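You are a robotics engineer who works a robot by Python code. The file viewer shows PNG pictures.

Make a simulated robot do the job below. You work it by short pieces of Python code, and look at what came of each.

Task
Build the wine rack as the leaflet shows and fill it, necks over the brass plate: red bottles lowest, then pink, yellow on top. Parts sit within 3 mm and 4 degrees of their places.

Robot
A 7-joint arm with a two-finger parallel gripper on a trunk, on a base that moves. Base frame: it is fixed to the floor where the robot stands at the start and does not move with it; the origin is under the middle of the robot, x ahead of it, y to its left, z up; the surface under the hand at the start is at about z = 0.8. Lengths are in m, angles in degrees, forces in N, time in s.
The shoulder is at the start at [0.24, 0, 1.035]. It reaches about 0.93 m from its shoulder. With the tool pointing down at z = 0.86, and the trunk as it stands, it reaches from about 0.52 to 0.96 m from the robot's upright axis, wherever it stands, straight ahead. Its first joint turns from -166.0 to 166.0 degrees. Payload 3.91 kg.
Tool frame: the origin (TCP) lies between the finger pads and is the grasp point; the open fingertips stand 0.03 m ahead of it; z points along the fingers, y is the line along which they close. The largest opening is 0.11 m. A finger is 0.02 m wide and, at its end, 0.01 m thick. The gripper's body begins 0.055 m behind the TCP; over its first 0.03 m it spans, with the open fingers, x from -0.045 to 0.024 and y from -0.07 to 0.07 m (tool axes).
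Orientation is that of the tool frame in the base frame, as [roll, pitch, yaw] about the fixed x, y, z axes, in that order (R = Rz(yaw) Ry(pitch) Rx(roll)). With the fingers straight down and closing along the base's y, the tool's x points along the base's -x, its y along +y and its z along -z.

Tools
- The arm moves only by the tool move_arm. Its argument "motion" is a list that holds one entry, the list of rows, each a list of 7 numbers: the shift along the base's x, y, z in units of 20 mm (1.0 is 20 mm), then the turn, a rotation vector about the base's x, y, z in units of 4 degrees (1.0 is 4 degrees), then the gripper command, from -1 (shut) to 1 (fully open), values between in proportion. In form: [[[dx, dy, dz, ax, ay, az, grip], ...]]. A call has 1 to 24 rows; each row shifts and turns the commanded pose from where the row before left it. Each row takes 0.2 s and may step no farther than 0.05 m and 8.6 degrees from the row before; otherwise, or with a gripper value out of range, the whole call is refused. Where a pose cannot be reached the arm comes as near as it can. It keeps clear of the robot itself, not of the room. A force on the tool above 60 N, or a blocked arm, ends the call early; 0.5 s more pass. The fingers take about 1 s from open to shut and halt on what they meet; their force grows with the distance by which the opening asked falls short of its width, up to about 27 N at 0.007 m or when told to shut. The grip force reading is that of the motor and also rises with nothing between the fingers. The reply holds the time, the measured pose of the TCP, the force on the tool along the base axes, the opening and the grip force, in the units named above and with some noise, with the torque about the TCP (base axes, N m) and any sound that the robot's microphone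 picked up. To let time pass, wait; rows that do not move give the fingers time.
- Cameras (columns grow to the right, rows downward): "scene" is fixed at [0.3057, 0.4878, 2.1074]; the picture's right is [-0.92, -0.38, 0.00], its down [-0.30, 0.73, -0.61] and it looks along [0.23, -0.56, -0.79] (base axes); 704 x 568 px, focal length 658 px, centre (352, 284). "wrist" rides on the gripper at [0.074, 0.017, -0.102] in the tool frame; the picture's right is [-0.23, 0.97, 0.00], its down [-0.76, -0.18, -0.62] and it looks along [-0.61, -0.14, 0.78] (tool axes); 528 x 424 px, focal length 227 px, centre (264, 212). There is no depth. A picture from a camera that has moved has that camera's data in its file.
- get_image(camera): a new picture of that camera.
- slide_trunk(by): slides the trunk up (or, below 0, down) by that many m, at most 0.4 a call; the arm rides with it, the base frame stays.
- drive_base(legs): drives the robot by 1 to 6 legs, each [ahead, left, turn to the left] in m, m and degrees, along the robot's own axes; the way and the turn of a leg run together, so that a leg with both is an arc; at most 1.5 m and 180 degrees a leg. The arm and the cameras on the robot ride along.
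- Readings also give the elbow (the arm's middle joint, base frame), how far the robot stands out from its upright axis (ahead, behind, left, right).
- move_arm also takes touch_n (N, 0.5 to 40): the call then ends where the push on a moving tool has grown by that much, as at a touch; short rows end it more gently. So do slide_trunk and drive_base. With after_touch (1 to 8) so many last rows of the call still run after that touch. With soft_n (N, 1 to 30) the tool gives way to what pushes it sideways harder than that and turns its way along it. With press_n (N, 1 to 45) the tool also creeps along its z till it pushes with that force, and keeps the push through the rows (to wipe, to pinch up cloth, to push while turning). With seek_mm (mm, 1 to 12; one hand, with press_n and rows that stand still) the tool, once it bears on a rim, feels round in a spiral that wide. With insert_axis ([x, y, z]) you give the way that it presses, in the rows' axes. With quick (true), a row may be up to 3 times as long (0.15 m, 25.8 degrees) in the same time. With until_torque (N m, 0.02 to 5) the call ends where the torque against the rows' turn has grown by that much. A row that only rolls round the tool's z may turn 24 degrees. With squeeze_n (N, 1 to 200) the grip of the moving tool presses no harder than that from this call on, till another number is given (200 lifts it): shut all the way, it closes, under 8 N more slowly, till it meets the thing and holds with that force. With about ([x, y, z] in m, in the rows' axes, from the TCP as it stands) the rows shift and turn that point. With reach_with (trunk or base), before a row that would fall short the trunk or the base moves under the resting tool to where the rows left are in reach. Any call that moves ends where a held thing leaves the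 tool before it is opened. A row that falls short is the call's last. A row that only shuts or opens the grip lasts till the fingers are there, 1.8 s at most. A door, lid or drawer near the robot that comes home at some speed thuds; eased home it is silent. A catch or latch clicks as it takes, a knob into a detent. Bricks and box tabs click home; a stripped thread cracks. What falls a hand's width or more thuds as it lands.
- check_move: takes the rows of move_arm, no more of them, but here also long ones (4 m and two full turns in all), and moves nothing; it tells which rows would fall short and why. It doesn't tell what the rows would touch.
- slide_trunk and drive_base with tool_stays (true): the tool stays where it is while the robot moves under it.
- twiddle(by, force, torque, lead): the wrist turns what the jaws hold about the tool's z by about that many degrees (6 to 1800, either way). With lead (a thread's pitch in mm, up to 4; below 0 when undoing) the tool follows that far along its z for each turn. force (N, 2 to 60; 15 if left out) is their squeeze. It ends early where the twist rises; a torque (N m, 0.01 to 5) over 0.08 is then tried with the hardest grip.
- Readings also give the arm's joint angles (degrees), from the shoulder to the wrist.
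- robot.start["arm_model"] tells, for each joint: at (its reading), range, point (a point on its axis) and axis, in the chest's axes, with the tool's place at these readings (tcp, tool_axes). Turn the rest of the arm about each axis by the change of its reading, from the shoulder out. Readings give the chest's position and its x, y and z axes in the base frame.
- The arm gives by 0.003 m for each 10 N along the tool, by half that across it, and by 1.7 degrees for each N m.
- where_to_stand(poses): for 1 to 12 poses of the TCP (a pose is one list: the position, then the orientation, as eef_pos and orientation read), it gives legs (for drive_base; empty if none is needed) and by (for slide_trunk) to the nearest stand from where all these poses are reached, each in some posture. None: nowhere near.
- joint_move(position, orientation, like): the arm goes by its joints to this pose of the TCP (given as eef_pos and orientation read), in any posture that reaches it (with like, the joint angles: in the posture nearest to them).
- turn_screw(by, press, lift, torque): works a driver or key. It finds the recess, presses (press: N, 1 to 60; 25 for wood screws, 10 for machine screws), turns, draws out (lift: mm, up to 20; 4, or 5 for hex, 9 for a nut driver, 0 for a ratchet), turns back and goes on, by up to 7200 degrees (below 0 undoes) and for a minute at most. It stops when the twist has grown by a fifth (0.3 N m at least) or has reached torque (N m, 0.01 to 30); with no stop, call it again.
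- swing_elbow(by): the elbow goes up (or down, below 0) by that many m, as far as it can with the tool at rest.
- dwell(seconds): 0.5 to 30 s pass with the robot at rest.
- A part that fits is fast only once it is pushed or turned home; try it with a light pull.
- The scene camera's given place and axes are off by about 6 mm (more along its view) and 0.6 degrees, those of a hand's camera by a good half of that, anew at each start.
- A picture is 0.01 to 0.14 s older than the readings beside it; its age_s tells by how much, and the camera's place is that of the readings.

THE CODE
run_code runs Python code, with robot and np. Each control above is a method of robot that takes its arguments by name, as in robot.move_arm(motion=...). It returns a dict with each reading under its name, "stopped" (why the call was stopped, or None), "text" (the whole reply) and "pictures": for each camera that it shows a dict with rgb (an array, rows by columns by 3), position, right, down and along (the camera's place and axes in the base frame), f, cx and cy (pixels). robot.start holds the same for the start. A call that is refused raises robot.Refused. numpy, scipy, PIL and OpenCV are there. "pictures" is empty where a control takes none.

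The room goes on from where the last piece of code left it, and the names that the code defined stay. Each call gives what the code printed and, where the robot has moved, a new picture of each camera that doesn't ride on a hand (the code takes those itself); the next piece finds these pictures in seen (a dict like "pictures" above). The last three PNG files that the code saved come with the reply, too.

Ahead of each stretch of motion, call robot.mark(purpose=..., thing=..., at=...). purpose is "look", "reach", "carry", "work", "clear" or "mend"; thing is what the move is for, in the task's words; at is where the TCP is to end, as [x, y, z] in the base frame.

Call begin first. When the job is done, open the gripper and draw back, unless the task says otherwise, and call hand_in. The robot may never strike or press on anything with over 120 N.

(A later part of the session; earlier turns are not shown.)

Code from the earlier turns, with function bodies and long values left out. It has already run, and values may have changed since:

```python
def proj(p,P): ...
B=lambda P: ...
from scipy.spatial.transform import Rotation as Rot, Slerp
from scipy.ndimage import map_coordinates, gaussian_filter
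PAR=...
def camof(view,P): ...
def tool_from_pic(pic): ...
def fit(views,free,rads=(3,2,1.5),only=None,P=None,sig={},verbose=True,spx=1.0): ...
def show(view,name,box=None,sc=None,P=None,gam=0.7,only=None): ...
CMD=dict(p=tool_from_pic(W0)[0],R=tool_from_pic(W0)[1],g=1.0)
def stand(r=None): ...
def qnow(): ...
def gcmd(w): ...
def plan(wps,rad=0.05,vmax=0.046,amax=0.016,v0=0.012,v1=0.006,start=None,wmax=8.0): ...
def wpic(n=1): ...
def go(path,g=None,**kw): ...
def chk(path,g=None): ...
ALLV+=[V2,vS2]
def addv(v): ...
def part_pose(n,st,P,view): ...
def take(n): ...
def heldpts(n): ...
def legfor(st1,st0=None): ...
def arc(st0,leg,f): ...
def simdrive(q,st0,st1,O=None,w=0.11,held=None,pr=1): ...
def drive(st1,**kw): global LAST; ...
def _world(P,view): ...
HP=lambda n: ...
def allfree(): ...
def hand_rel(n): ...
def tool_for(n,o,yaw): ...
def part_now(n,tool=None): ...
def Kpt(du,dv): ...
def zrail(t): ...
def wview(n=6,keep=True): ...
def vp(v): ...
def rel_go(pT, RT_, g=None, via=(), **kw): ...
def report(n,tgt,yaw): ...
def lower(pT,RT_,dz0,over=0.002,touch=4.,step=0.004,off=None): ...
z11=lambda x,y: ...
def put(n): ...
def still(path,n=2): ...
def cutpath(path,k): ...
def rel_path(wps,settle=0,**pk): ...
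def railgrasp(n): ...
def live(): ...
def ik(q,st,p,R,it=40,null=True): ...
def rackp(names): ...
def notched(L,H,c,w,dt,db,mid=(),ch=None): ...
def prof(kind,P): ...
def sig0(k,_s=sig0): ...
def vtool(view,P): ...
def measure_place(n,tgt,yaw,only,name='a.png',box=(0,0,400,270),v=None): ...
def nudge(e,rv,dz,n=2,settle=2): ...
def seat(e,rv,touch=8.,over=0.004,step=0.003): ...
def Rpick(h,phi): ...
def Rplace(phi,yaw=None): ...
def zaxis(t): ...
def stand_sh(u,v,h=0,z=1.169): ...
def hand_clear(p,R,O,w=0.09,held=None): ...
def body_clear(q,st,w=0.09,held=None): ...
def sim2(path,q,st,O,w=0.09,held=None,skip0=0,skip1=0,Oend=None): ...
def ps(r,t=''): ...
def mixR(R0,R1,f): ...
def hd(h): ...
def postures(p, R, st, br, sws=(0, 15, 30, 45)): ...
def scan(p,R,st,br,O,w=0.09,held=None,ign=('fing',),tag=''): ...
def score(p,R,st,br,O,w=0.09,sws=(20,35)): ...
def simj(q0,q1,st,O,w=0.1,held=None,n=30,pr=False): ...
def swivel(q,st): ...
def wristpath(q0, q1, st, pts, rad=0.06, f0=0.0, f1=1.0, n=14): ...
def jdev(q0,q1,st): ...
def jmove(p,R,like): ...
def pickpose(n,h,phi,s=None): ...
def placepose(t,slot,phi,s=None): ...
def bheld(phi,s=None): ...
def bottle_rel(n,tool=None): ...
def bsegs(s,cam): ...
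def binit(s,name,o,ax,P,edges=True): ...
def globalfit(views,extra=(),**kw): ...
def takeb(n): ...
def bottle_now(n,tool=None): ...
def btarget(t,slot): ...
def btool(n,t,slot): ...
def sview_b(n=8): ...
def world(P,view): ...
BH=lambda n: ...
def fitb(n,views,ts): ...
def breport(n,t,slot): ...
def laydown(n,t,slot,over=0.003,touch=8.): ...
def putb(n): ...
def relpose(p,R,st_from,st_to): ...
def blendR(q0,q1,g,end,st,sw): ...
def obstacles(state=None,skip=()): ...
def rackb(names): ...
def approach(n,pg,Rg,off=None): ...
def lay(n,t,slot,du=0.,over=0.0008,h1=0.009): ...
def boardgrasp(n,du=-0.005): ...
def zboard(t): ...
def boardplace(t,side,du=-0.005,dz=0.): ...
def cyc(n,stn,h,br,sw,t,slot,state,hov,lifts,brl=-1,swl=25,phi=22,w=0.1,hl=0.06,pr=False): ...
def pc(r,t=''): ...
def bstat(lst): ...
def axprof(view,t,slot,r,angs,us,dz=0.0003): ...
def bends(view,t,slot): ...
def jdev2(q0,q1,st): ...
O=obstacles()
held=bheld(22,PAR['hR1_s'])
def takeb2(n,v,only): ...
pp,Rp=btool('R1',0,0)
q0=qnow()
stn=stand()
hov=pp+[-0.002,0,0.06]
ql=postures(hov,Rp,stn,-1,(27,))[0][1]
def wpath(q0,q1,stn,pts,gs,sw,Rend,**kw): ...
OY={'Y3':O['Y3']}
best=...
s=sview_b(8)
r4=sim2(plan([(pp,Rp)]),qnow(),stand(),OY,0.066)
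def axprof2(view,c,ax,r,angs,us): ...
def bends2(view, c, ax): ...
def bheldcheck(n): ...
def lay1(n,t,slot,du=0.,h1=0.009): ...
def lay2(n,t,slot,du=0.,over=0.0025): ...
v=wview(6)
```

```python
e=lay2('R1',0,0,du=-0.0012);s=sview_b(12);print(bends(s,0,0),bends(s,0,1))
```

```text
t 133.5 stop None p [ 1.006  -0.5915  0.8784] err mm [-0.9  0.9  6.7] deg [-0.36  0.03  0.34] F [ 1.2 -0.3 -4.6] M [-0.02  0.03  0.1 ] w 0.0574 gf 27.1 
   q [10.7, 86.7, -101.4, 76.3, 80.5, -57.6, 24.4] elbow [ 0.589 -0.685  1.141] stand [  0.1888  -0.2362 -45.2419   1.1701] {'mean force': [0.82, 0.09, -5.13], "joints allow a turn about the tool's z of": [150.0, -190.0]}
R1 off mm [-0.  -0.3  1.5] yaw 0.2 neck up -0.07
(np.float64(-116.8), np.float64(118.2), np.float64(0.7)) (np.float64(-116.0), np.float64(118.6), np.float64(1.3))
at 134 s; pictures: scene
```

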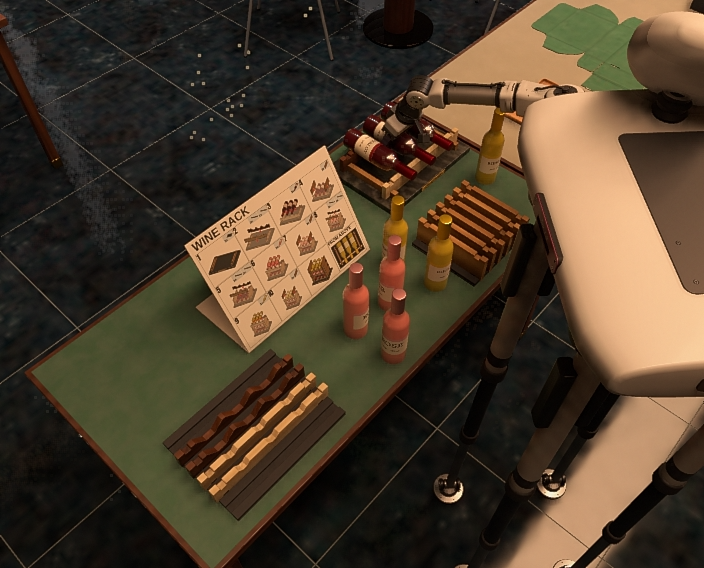

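```python
putb('R1');c=btarget(0,0);PAR.update(kR1_v=c[1],kR1_z=c[2]+0.0003,kR1_a=PAR['K_a'])
O=obstacles();p1=CMD['p']+[-0.0008,0,-0.002];R0=CMD['R'].copy()
pg,Rg=boardgrasp('S5');Ox=obstacles(skip=['S5'])
path=plan([(p1+[0,0,0.095],R0),(np.array([0.80,-0.565,0.98]),mixR(R0,Rg,0.6)),(pg+[0,0,0.075],Rg),(pg+[0,0,0.04],Rg)],start=(p1,R0),rad=[0.035,0.08,0.04],v0=0.01,v1=0.005)
r1=sim2(path,qnow(),stand(),O,0.066,skip0=4,skip1=2);ps(r1);print(np.array([a for a,b in path]).round(3));print(r1['Q'][::3].round(0))
r2=sim2(plan([(pg,Rg)],start=path[-1]),r1['q'],stand(),Ox,0.026,skip0=9);ps(r2)
print([hand_clear(a,b,O,0.066) for a,b in path])
```

```text
{'q': [51.0, 101.0, -102.0, 136.0, 89.0, -74.0, 39.0], 'worst': (0.019, 'palm', 'R1', 0), 'self': (0.105, 'upper', 'self', 11), 'err': np.float64(0.0), 'dq': 8, 'n': 14, 'lim': 11}
[[ 1.006 -0.592  0.882]
 [ 1.006 -0.592  0.909]
 [ 1.002 -0.592  0.95 ]
 [ 0.965 -0.587  0.968]
 [ 0.921 -0.581  0.971]
 [ 0.877 -0.575  0.974]
 [ 0.833 -0.571  0.976]
 [ 0.789 -0.569  0.976]
 [ 0.745 -0.569  0.973]
 [ 0.703 -0.572  0.968]
 [ 0.669 -0.575  0.963]
 [ 0.65  -0.576  0.948]
 [ 0.646 -0.577  0.933]
 [ 0.646 -0.577  0.926]]
[[  11.   87. -101.   77.   81.  -58.   25.]
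 [  17.   95.  -96.   88.   86.  -66.   28.]
 [  31.  100.  -95.  111.   91.  -72.   36.]
 [  45.  102.  -95.  129.   94.  -76.   38.]
 [  51.  101. -101.  136.   90.  -75.   38.]]
 {'q': [50.0, 97.0, -108.0, 134.0, 83.0, -72.0, 40.0], 'worst': (0.058, 'palm', 'Y3', 0), 'self': (0.109, 'upper', 'self', 0), 'err': np.float64(0.0), 'dq': 2, 'n': 4, 'lim': 12}
[(0.003, 'fing', 'R1'), (0.004, 'fing', 'R1'), (0.028, 'fing', 'R1'), (0.042, 'fing', 'R1'), (0.044, 'fing', 'R1'), (0.059, 'fing', 'R1'), (0.061, 'palm', 'Y3'), (0.051, 'palm', 'Y3'), (0.05, 'palm', 'Y3'), (0.048, 'palm', 'Y3'), (0.056, 'fing', 'S4'), (0.042, 'fing', 'S4'), (0.027, 'fing', 'S4'), (0.019, 'fing', 'S4')]
at 134 s; pictures: none, as the robot has not moved
```

```python
robot.mark(purpose='clear',thing='red bottle',at=B(p1+[0,0,0.07]).tolist())
r=go([(p1,R0)]*3,[-1,-1,gcmd(0.066)])
robot.mark(purpose='reach',thing='side board',at=B(pg).tolist())
g=[gcmd(0.066)]*4+[gcmd(0.026)]*(len(path)-4+1)
r=go(still(path,1),g)
v=wview(8);s=sview_b(12);print(bends(s,0,0),bends(s,0,1),bends(s,0,-1))
SB=['S%d'%i for i in range(6)]
def locate(v,only,pr=True):
    fit([v],vp(v),only=only,rads=(3,2,1.2),sig={k:(0.0015 if i<3 else 0.08) for i,k in enumerate(vp(v))},verbose=False)
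    w=vtool(v,PAR)
    if pr: print('view off',[round(PAR[k]*(1e3 if i<3 else 1),2) for i,k in enumerate(vp(v))])
    return w['p'],w['R']
pv,Rv=locate(v,SB+['plate','sill','D0','L0']);print('seen off grasp',((pv-pg)*1e3).round(1),np.degrees(Rot.from_matrix(Rv@Rg.T).as_rotvec()).round(2))
show(v,'a.png',gam=0.7)
```

```text
t 134.6 stop None p [ 1.0034 -0.5923  0.876 ] err mm [-2.7  0.2  6.3] deg [-0.27  0.03 -0.06] F [0.6 0.9 0.2] M [-0.   -0.02  0.  ] w 0.0661 gf 0.2 
   q [10.7, 86.5, -101.5, 76.3, 80.2, -57.5, 24.9] elbow [ 0.587 -0.684  1.141] stand [  0.1883  -0.2359 -45.2495   1.1701] {'mean force': [1.2, -0.12, 0.2], "joints allow a turn about the tool's z of": [150.0, -190.0]}
t 137.8 stop None p [ 0.6432 -0.5753  0.9326] err mm [-3.1  1.3  6.6] deg [-0.08  0.05 -0.16] F [ 0.1 -0.4  0.8] M [0.04 0.   0.  ] w 0.0256 gf 0.0 
   q [51.3, 102.2, -101.2, 135.8, 90.7, -73.5, 38.5] elbow [ 0.352 -0.76   1.24 ] stand [  0.1884  -0.2359 -45.2419   1.17  ] {"joints allow a turn about the tool's z of": [130.0, -210.0]}
(np.float64(-117.2), np.float64(117.6), np.float64(0.2)) (np.float64(-116.0), np.float64(118.4), np.float64(1.2)) (np.float64(-116.6), np.float64(118.2), np.float64(0.8))
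view off [1.34, 0.14, -0.34, 0.01, -0.01, 0.01]
seen off grasp [-1.7  1.4 46.2] [-0.07  0.04 -0.15]
at 138 s; pictures: scene, a.png
```

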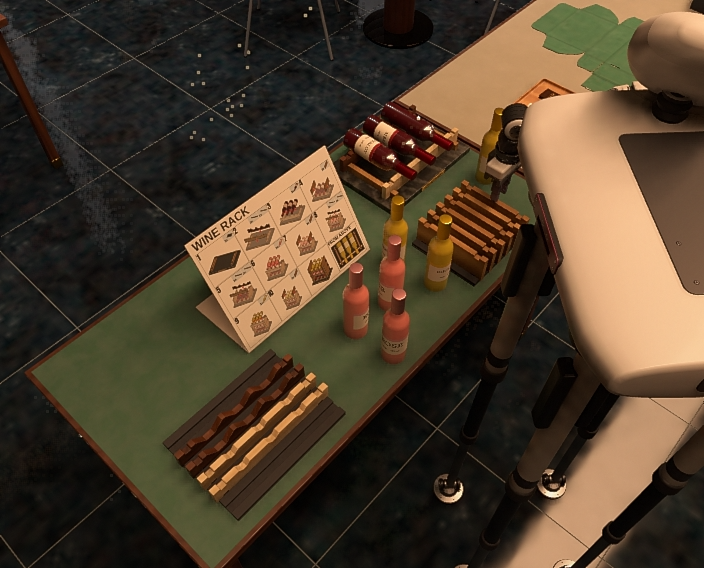

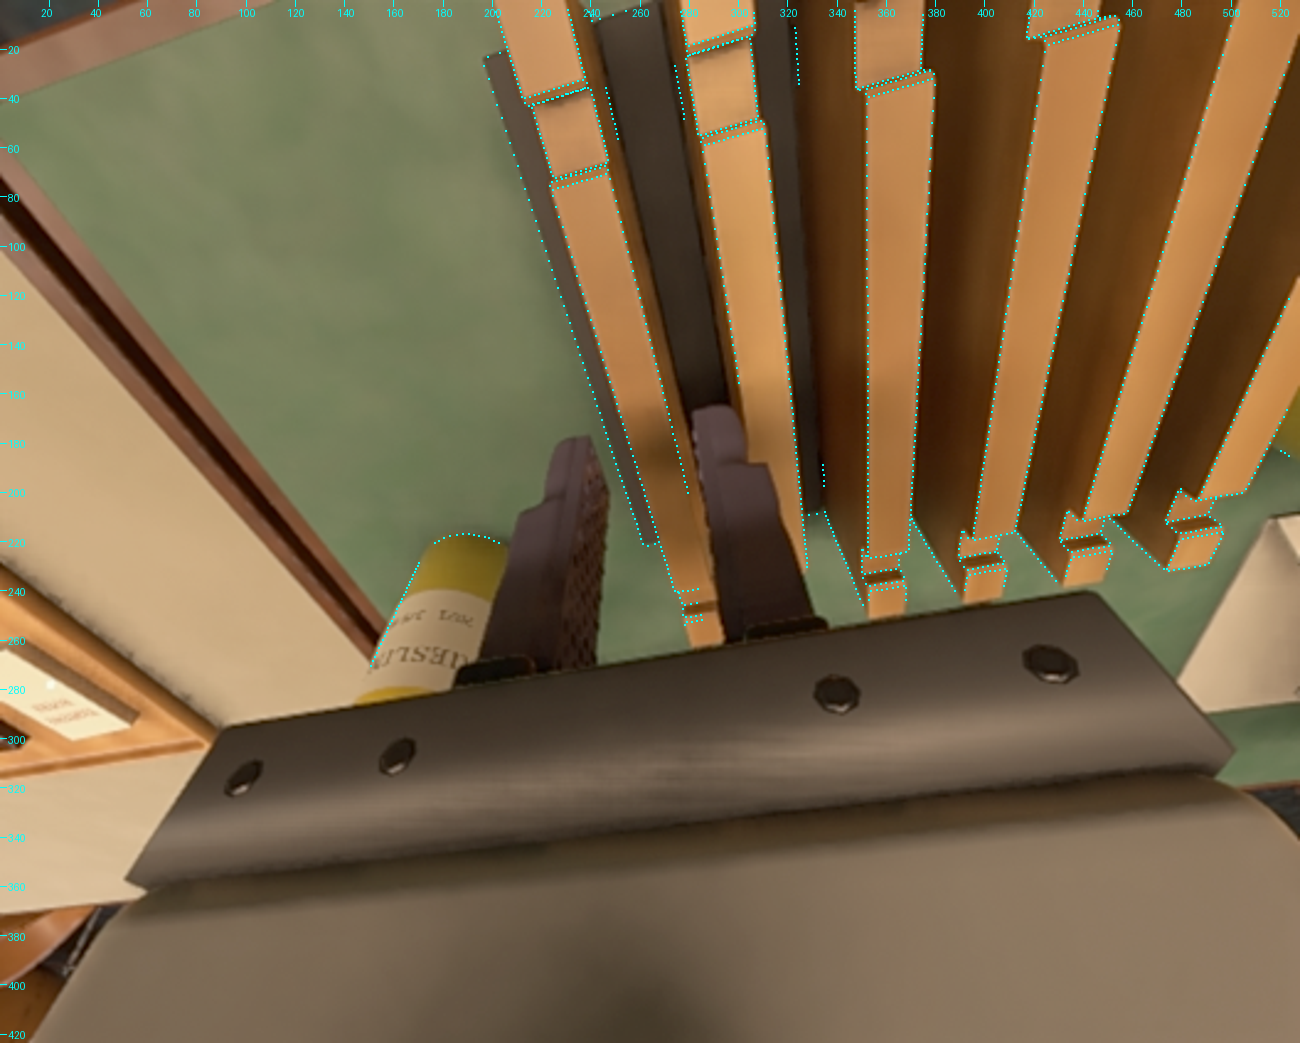

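```python
def grip_part(n,pv,Rv,pg,Rg,only):
    dp=CMD['p']-pv;dR=CMD['R']@Rv.T
    path=plan([(pg+dp+[0,0,0.022],dR@Rg),(pg+dp,dR@Rg)],rad=0.012,vmax=0.025,v0=0.008,v1=0.003)
    r=go(still(path,1));p,R=tool_from_pic(wpic());print('off grasp',((p-pg)*1e3).round(1))
    assert r['stopped'] is None and np.linalg.norm(r['contact_force'])<4
    r=go([(CMD['p'],CMD['R'])],-1);take(n)
    v=wview(8);v['rs']=1.5;h='h'+n
    fit([v],[h+'_x',h+'_y',h+'_z',h+'_rz']+vp(v),only=only+[n],rads=(2.5,1.5,1),sig={h+'_rz':0.1,h+'_z':0.001,h+'_x':0.002,h+'_y':0.0004},verbose=False)
    print('   hand',[round(PAR[h+k],4) for k in('_x','_y','_z','_rz')],'view',[round(PAR[k]*1e3,1) for k in vp(v)[:3]]);return v
pg,Rg=boardgrasp('S5',-0.014)
v=grip_part('S5',pv,Rv,pg,Rg,SB[:5]);show(v,'a.png',gam=0.7)
```

```text
t 138.9 stop None p [ 0.6382 -0.5769  0.884 ] err mm [-0.9  1.   4.3] deg [-0.17  0.05  0.06] F [-0.4  0.4  0.7] M [-0.03  0.02 -0.01] w 0.0256 gf 0.0 
   q [50.6, 98.1, -108.4, 135.4, 82.5, -71.3, 39.4] elbow [ 0.354 -0.766  1.21 ] stand [  0.1885  -0.236  -45.2419   1.17  ] {"joints allow a turn about the tool's z of": [130.0, -210.0]}
off grasp [ 0.9 -0.4 -2. ]
t 139.9 stop None p [ 0.6381 -0.5771  0.884 ] err mm [-0.9  0.8  4.3] deg [-0.2   0.03  0.02] F [-0.7  0.4  0. ] M [-0.04  0.03 -0.02] w 0.0136 gf 27.3 
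   q [50.6, 98.1, -108.4, 135.4, 82.5, -71.3, 39.5] elbow [ 0.353 -0.765  1.211] stand [  0.1885  -0.236  -45.247    1.17  ] {'mean force': [-0.21, -0.16, 0.06], "joints allow a turn about the tool's z of": [130.0, -210.0]}
in hand [-0.0132  0.0008  0.0781]
   hand [-0.0136, -0.0, 0.0788, 0.0014] view [-0.6, 1.0, 0.7]
at 140 s; pictures: scene, a.png
```

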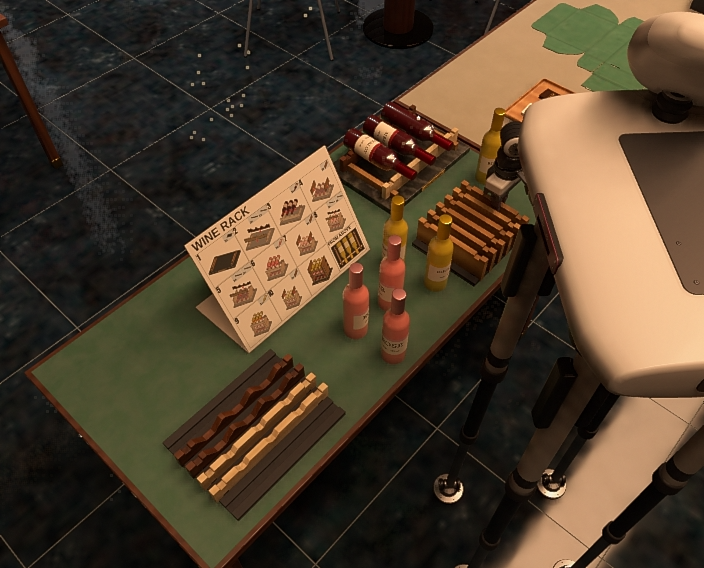

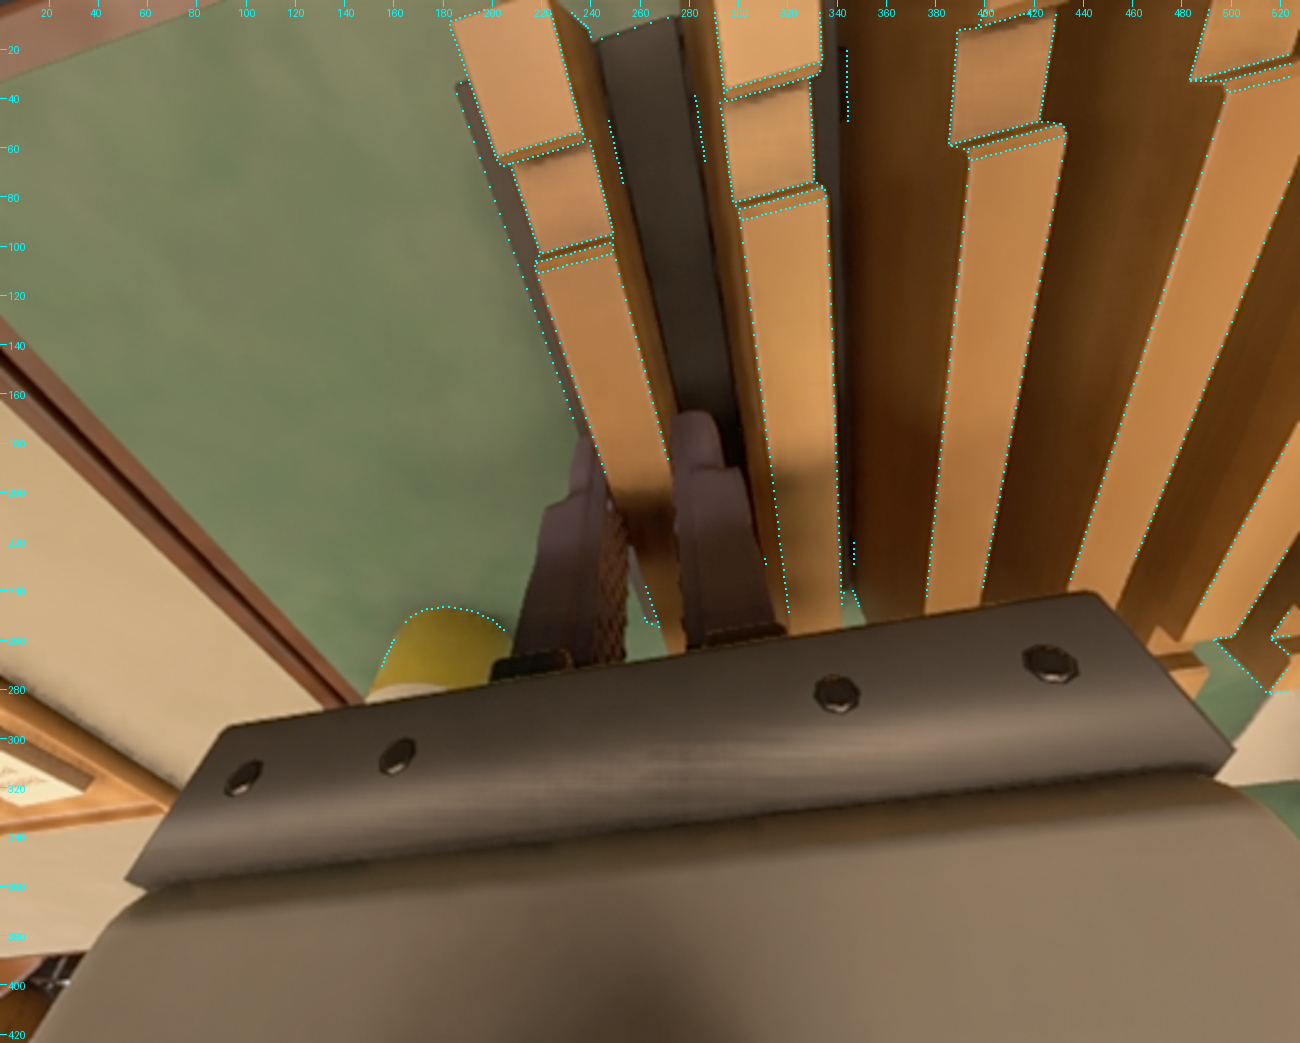

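```python
print([(u['id'],np.round(u['p'],3).tolist()) for u in ALLV[-16:]])
rv_=[u for u in ALLV[-16:] if u['p'][2]>0.93 and (u['p'][0]>0.78 or u['p'][2]>1.05)];print([u['id'] for u in rv_])
Q=dict(PAR);s=sview_b(12)
for u in rv_: u['rs']=1
fit(rv_+[s],['K_u','K_v','K_a']+rackp(['D0','L0'])+sum([vp(u) for u in rv_],[]),only=['plate','sill','D0','L0'],P=Q,rads=(2,1.5,1),sig={k:(0.0012 if int(k[-1])<3 else 0.08) for u in rv_ for k in vp(u)})
print(Kpt(0.0775,0),Kpt(-0.0775,0),zrail(0),zrail(1),zboard(0))
print((np.array([[Q[k] for k in vp(u)] for u in rv_])*[1e3,1e3,1e3,1,1,1]).round(2))
```

```text
[(28, [0.998, -0.511, 0.882]), (29, [0.999, -0.511, 0.996]), (30, [1.074, 0.163, 0.922]), (31, [1.03, 0.147, 1.191]), (32, [1.009, -0.671, 0.935]), (33, [1.009, -0.671, 0.935]), (34, [0.99, -0.65, 1.001]), (35, [0.618, -0.734, 1.105]), (36, [0.618, -0.734, 1.105]), (37, [0.654, -0.721, 0.895]), (38, [0.654, -0.724, 0.891]), (39, [0.794, -0.565, 1.112]), (40, [1.002, -0.59, 0.942]), (41, [1.003, -0.591, 0.885]), (42, [0.643, -0.575, 0.933]), (43, [0.638, -0.577, 0.884])]
[29, 31, 32, 33, 34, 35, 36, 39, 40]
n [444, 0, 141, 142, 389, 418, 418, 194, 151, 273] med|e| [0.21, None, 0.17, 0.17, 0.19, 0.25, 0.25, 0.22, 0.29, 0.21]
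K_u=0.9778±0.0003, K_v=-0.5916±0.0003, K_a=-0.3007±0.0836, kD0_u=1.0561±0.0004, kD0_v=-0.5915±0.0003, kD0_z=0.8260±0.0002, kD0_a=-0.2139±0.0745, kL0_u=0.9003±0.0005, kL0_v=-0.5913±0.0004, kL0_z=0.8268±0.0006, kL0_a=-0.2671±0.1422
[ 1.0562 -0.5916  0.    ] [ 0.9012 -0.5907  0.    ] 0.8260170191870208 0.9135617890193658 0.8540170191870208
[[ 0.06  0.7  -0.14 -0.    0.01  0.04]
 [ 0.    0.    0.    0.    0.    0.  ]
 [ 0.64  0.55  0.99  0.01 -0.02 -0.  ]
 [ 0.65  0.55  0.98  0.01 -0.02 -0.  ]
 [-0.26  0.6   0.42  0.05  0.    0.01]
 [ 1.6  -0.77  0.61 -0.01 -0.05 -0.05]
 [ 1.62 -0.76  0.59 -0.01 -0.05 -0.05]
 [-0.59  0.05 -0.28 -0.    0.02 -0.01]
 [-0.12  0.56 -1.3   0.01  0.01 -0.01]]
at 140 s; pictures: none, as the robot has not moved
```

```python
PAR.update(K_u=0.9783,K_v=-0.5914,K_a=-0.26)
def nominal(n,t,side=None):
    o=(Kpt(0,side*0.135)+[0,0,zboard(t)]) if n[0]=='S' else Kpt(0.0775 if n[0]=='D' else -0.0775,0)+[0,0,zrail(t)]
    k='k'+n;PAR.update({k+'_u':o[0],k+'_v':o[1],k+'_z':o[2],k+'_a':PAR['K_a']});return o
nominal('D0',0);nominal('L0',0)
n='S5';tgt=Kpt(0,-0.135)+[0,0,zboard(0)];pt_,Rt=tool_for(n,tgt,PAR['K_a']);O=obstacles();held=heldpts(n)
p,R=tool_from_pic(wpic());dp=CMD['p']-p;dR=CMD['R']@R.T;p0=CMD['p'].copy();print(dp)
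W=[(p0+[0,0,0.06],CMD['R']),(np.array([0.72,-0.575,1.025]),CMD['R']),(np.array([0.91,-0.59,1.025]),dR@Rt),(pt_+dp+[0,0,0.085],dR@Rt),(pt_+dp+[0,0,0.027],dR@Rt)]
path=still(plan(W,rad=[0.035,0.06,0.08,0.035],v0=0.006,v1=0.003),2)
r1=sim2(path,qnow(),stand(),O,0.014,held,skip0=4,skip1=5);ps(r1);print([hand_clear(a-dp,b,O,0.014,held) for a,b in path])
chk(path)
```

```text
[ 0.0009 -0.0008 -0.0043]
 {'q': [6.0, 94.0, -100.0, 48.0, 100.0, -85.0, -4.0], 'worst': (0.035, 'held', 'R3', 10), 'self': (0.104, 'upper', 'self', 2), 'err': np.float64(0.0), 'dq': 11, 'n': 18, 'lim': 11}
[(0.013, 'held', 'table'), (0.019, 'fing', 'S4'), (0.021, 'held', 'S4'), (0.036, 'held', 'S4'), (0.054, 'held', 'R1'), (0.059, 'held', 'R1'), (0.047, 'held', 'R1'), (0.045, 'held', 'R1'), (0.044, 'held', 'R1'), (0.048, 'held', 'R1'), (0.039, 'held', 'R3'), (0.04, 'held', 'R3'), (0.038, 'held', 'R3'), (0.027, 'held', 'R3'), (0.016, 'held', 'D0'), (0.01, 'held', 'L0'), (0.01, 'held', 'L0'), (0.01, 'held', 'L0')]
check: every row is in reach
at 140 s; pictures: scene
```

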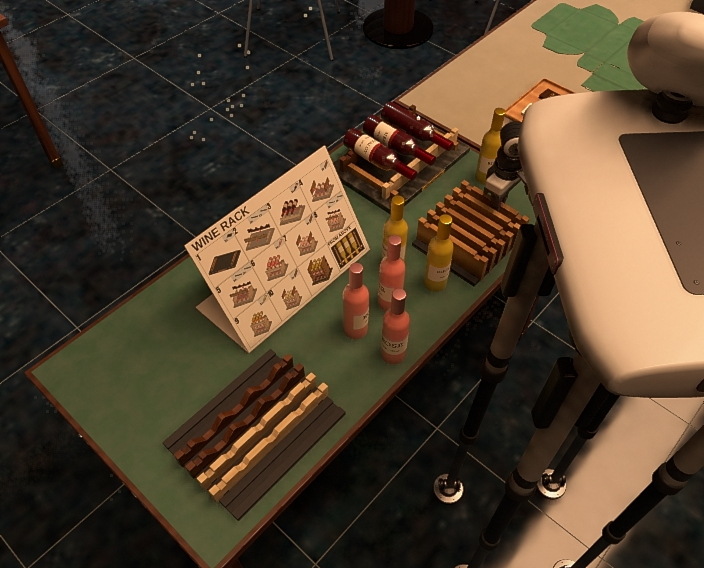

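```python
robot.mark(purpose='carry',thing='side board',at=B(pt_).tolist())
r=go(path)
RK=['sill','plate','D0','L0']
v,e,rv=measure_place(n,tgt,PAR['K_a'],RK,box=(100,0,420,270))
s=sview_b(8);show(s,'b.png',(325,45,545,220),gam=0.7)
```

```text
t 143.6 stop None p [ 0.9651 -0.7258  0.9598] err mm [0.  1.4 4.2] deg [-0.19  0.05  0.29] F [-0.9  0.4 -0.8] M [-0.03  0.02  0.01] w 0.0136 gf 27.8 
   q [5.9, 93.8, -99.9, 47.3, 99.6, -85.4, -4.5] elbow [ 0.611 -0.668  1.187] stand [  0.1885  -0.2361 -45.247    1.1701] {'mean force': [0.14, 0.08, -1.86], "joints allow a turn about the tool's z of": [180.0, -160.0]}
S5 off mm [ 1.1  0.5 26.5] deg [0.01 0.02 0.3 ]
   hand [-0.0137, -0.0001, 0.0792, -0.0187] seen off mm [ 0.2  0.  26.2] deg [-0.    0.04  0.29]
at 144 s; pictures: scene, a.png, b.png
```

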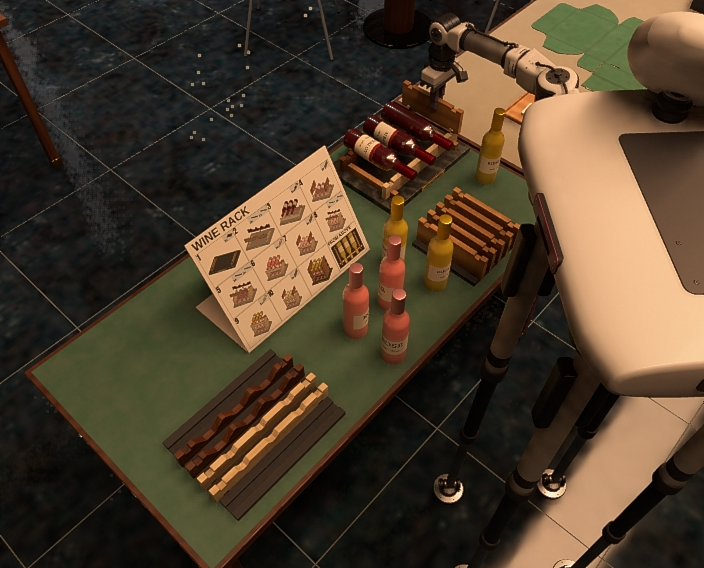

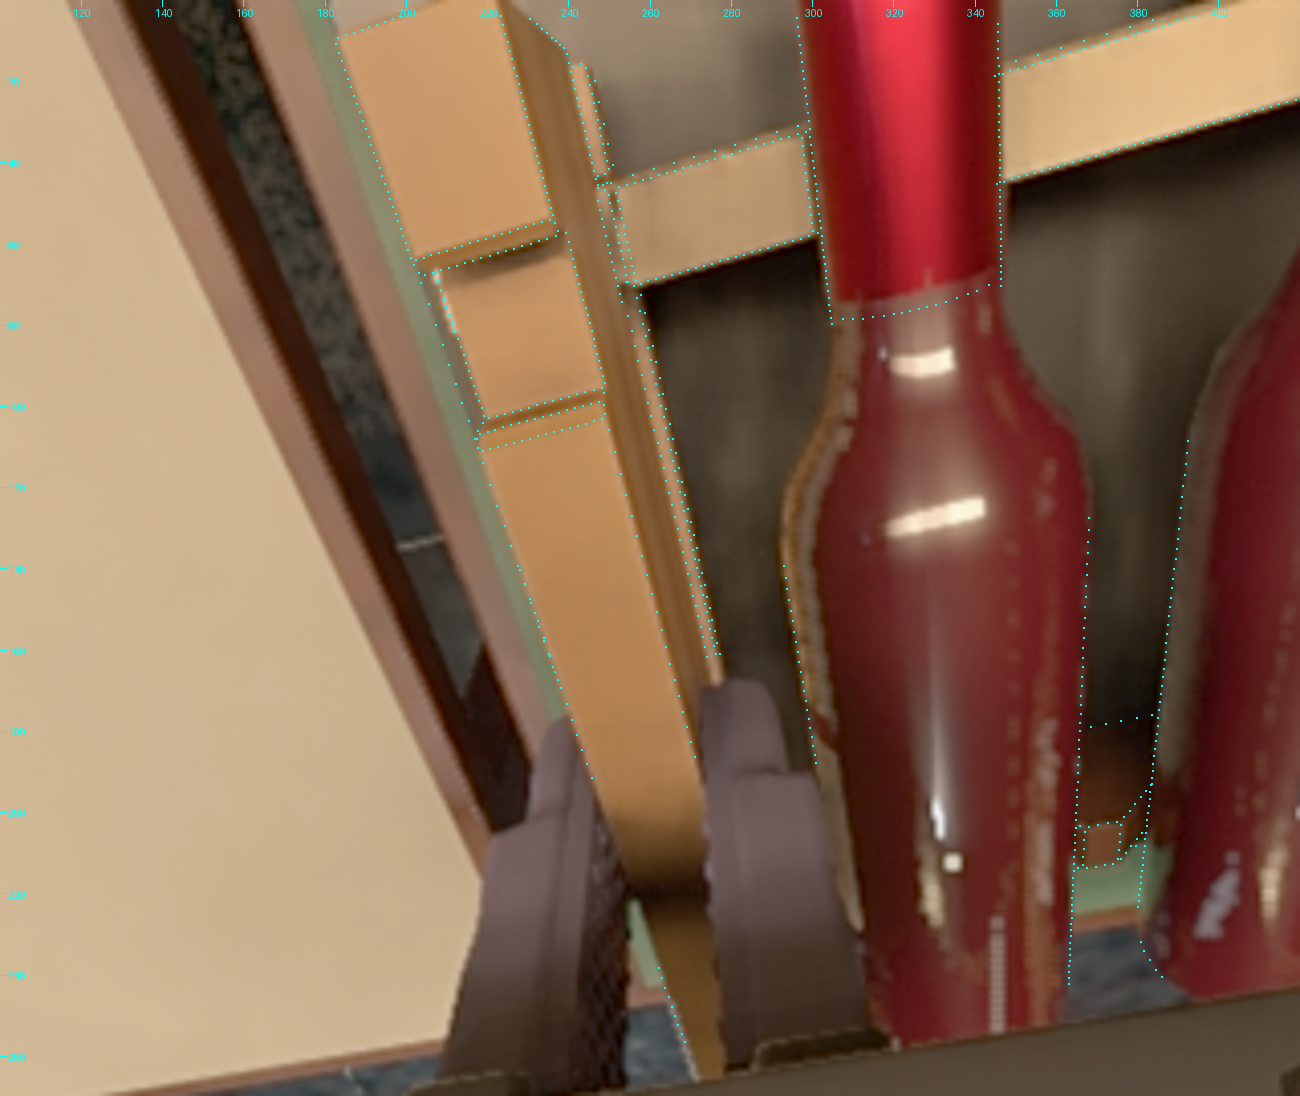

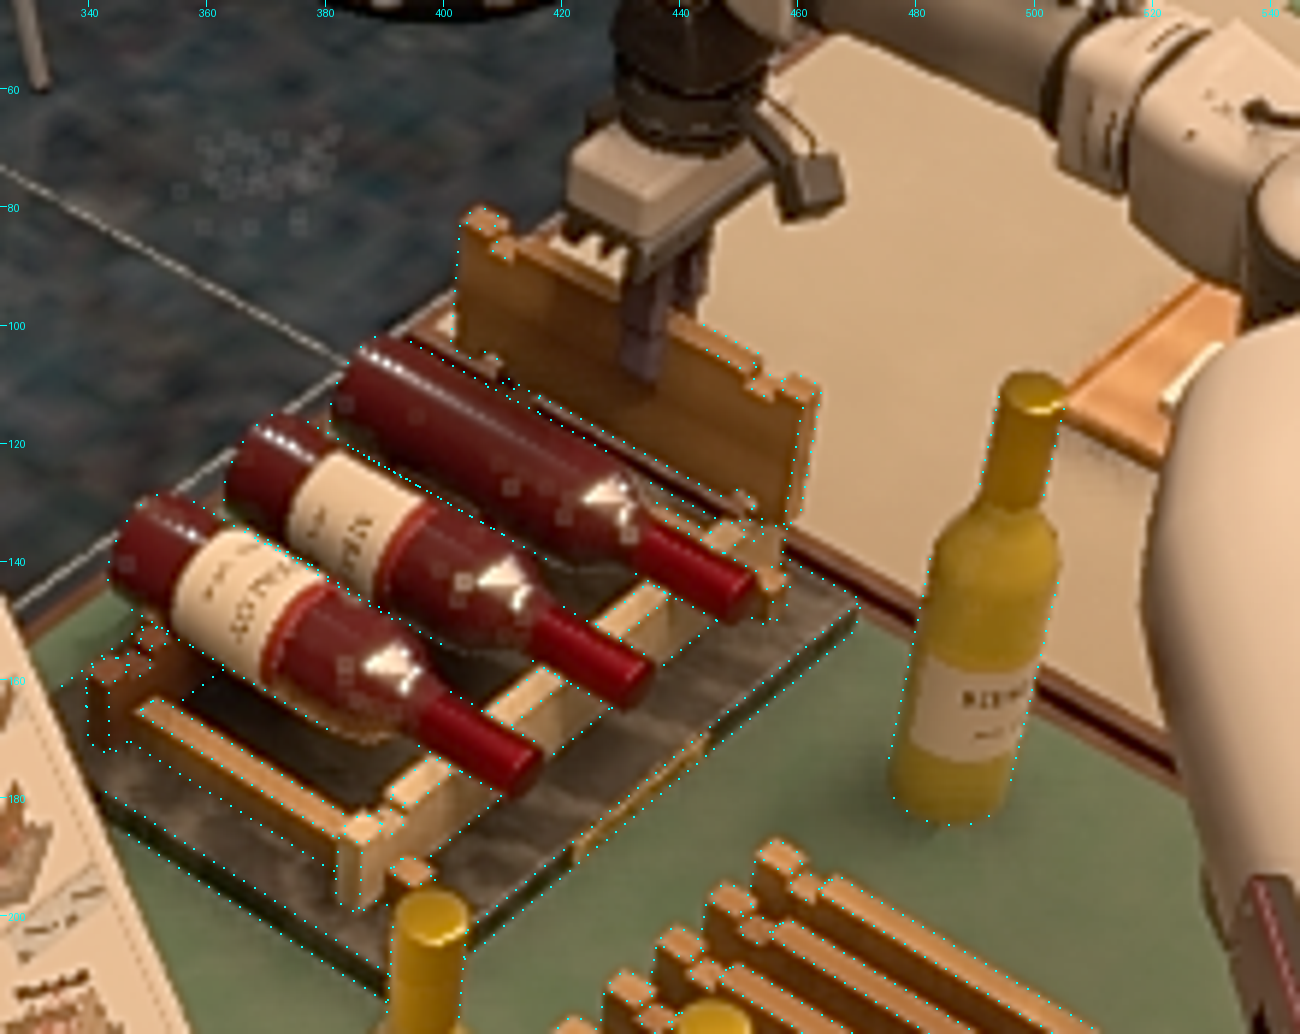

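```python
r=go(nudge(e,rv,0.0195-e[2],settle=1))
v,e,rv=measure_place(n,tgt,PAR['K_a'],RK,box=(100,0,420,270))
if max(abs(e[0]),abs(e[1]))<0.0015:
    r=seat(e,rv);v,e,rv=measure_place(n,tgt,PAR['K_a'],RK,box=(100,0,420,270))
    s=sview_b(8);show(s,'b.png',(325,45,545,220),gam=0.7)
```

```text
t 144.3 stop None p [ 0.9638 -0.7278  0.9521] err mm [-0.8 -0.5  3.3] deg [-0.29  0.25  0.05] F [ 0.7  0.5 -2.4] M [-0.    0.04 -0.01] w 0.0136 gf 27.1 
   q [6.0, 93.3, -99.9, 47.4, 99.2, -85.1, -4.0] elbow [ 0.608 -0.665  1.184] stand [  0.1886  -0.2361 -45.247    1.1701] {"joints allow a turn about the tool's z of": [180.0, -160.0]}
S5 off mm [-0.5 -1.8 18.7] deg [-0.1   0.19 -0.23]
   hand [-0.0137, -0.0001, 0.0794, -0.0277] seen off mm [-0.4 -0.6 19.2] deg [-0.06  0.17 -0.23]
t 146.5 stop None p [ 0.965  -0.7252  0.9339] err mm [-0.1  1.1  8.1] deg [-0.51  0.15  0.16] F [ 2.  -3.4  4. ] M [-0.14  0.14  0.11] w 0.0136 gf 26.9 
   q [5.9, 91.5, -100.0, 47.5, 97.8, -83.6, -4.0] elbow [ 0.609 -0.663  1.174] stand [  0.1876  -0.2361 -45.247    1.1706] {"joints allow a turn about the tool's z of": [180.0, -160.0]}
S5 off mm [1.1 0.7 0.5] deg [-0.24 -0.09  0.15]
   hand [-0.0137, -0.0002, 0.0794, -0.068] seen off mm [0.2 0.4 0. ] deg [-0.25 -0.07  0.14]
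at 147 s; pictures: scene, a.png, b.png
```

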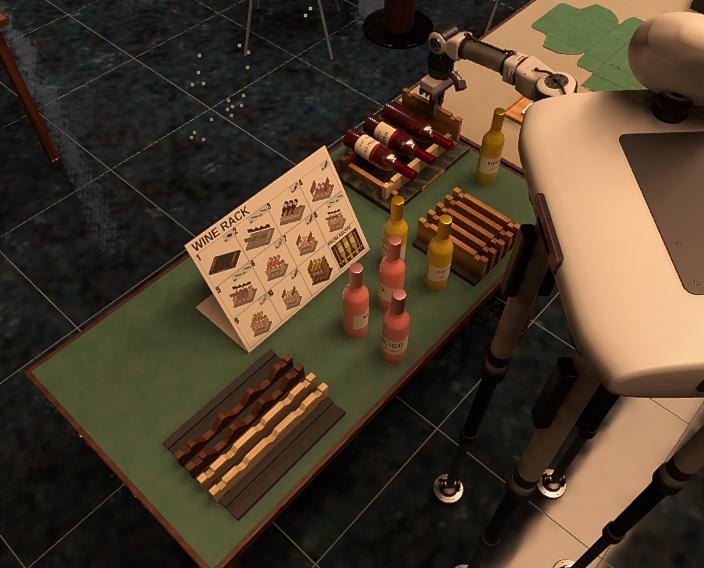

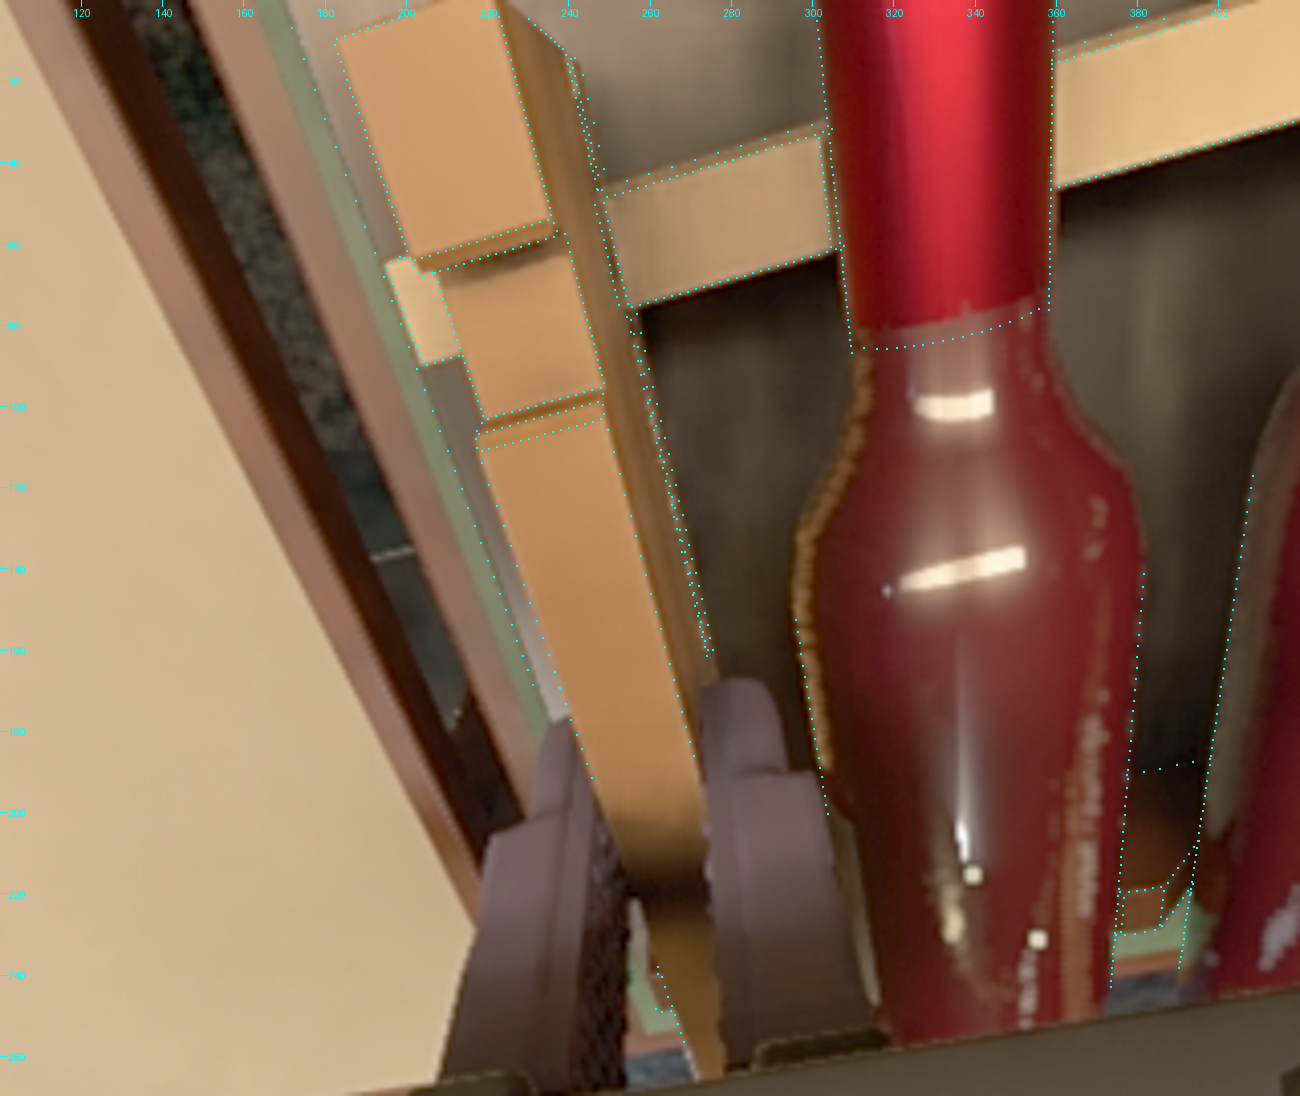

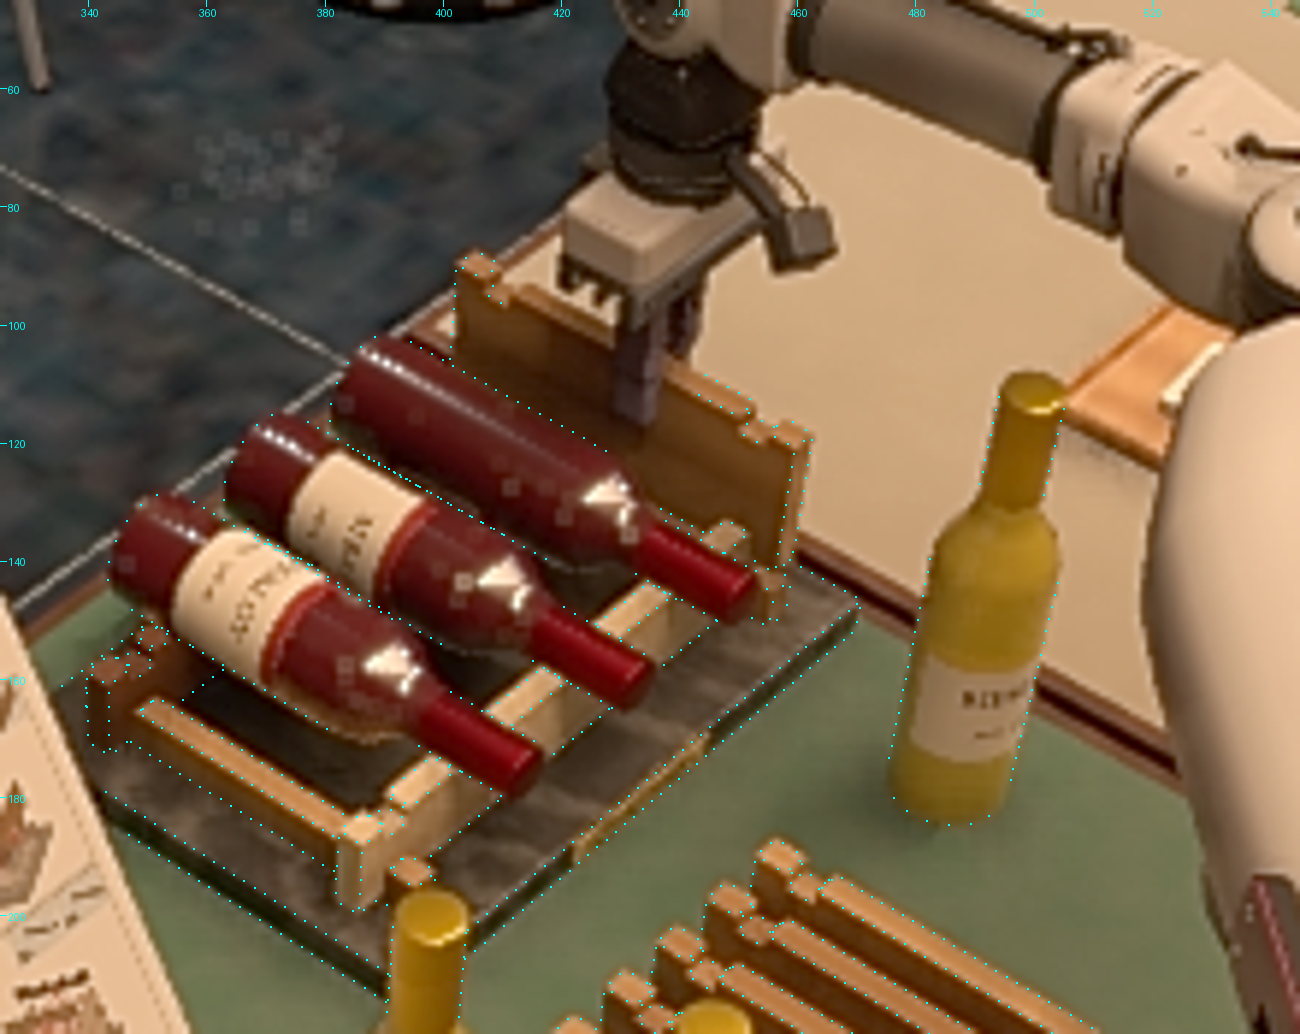

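```python
put('S5');nominal('S5',0,-1);O=obstacles()
p1=CMD['p'].copy();R0=CMD['R'].copy();pg,Rg=boardgrasp('S4',-0.014);dp=np.array([0.001,-0.001,-0.005])
path=plan([(p1+[0,0,0.075],R0),(np.array([0.83,-0.58,0.99]),Rg),(pg+dp+[0,0,0.08],Rg),(pg+dp+[0,0,0.04],Rg)],rad=[0.03,0.08,0.04],v0=0.01,v1=0.004)
r1=sim2(path,qnow(),stand(),O,0.026,skip0=3,skip1=2);ps(r1);print([hand_clear(a-dp,b,O,0.026) for a,b in path])
assert r1['worst'][0]>0.025
robot.mark(purpose='clear',thing='side board',at=B(p1+[0,0,0.06]).tolist())
r=go([(p1,R0)],gcmd(0.026))
robot.mark(purpose='reach',thing='side board',at=B(pg).tolist())
r=go(still(path,1))
v=wview(8);pv,Rv=locate(v,SB[:5]+['plate']);print('seen off grasp',((pv-pg)*1e3).round(1),np.degrees(Rot.from_matrix(Rv@Rg.T).as_rotvec()).round(2))
show(v,'a.png',gam=0.7);s=sview_b(8);show(s,'b.png',(325,45,545,220),gam=0.7)
```

```text
{'q': [48.0, 101.0, -103.0, 139.0, 87.0, -74.0, 46.0], 'worst': (0.038, 'fing', 'S4', 11), 'self': (0.109, 'upper', 'self', 10), 'err': np.float64(0.0), 'dq': 15, 'n': 14, 'lim': 7}
[(0.005, 'fing', 'S5'), (0.018, 'fing', 'S5'), (0.049, 'fing', 'S5'), (0.052, 'fing', 'S5'), (0.071, 'fing', 'S5'), (0.066, 'palm', 'Y3'), (0.048, 'palm', 'Y3'), (0.05, 'palm', 'Y3'), (0.06, 'palm', 'Y3'), (0.068, 'fing', 'S4'), (0.06, 'fing', 'S4'), (0.043, 'fing', 'S4'), (0.027, 'fing', 'S4'), (0.02, 'fing', 'S4')]
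t 148.5 stop None p [ 0.9634 -0.7261  0.9376] err mm [-1.6  0.1 11.8] deg [-0.05 -0.12  0.04] F [-0.2 -0.1  0.1] M [-0.02  0.   -0.01] w 0.0259 gf 0.0 
   q [6.3, 91.8, -99.5, 48.0, 98.0, -83.7, -4.0] elbow [ 0.608 -0.665  1.177] stand [  0.1878  -0.2362 -45.2419   1.1705] {'mean force': [0.06, -0.1, -0.02], "joints allow a turn about the tool's z of": [180.0, -160.0]}
t 152.3 stop None p [ 0.6379 -0.541   0.9257] err mm [-0.6  0.5  4.7] deg [-0.11 -0.    0.09] F [-0.5 -0.1  0.9] M [-0.01  0.01  0.02] w 0.0259 gf 0.1 
   q [48.5, 100.7, -101.2, 139.6, 88.4, -74.6, 45.3] elbow [ 0.37  -0.762  1.227] stand [  0.1875  -0.236  -45.2419   1.1687] {"joints allow a turn about the tool's z of": [120.0, -210.0]}
view off [0.5, -0.28, 1.57, -0.01, 0.01, 0.02]
seen off grasp [ 0.8 -0.8 41.3] [-0.12  0.01  0.11]
at 152 s; pictures: scene, a.png, b.png
```

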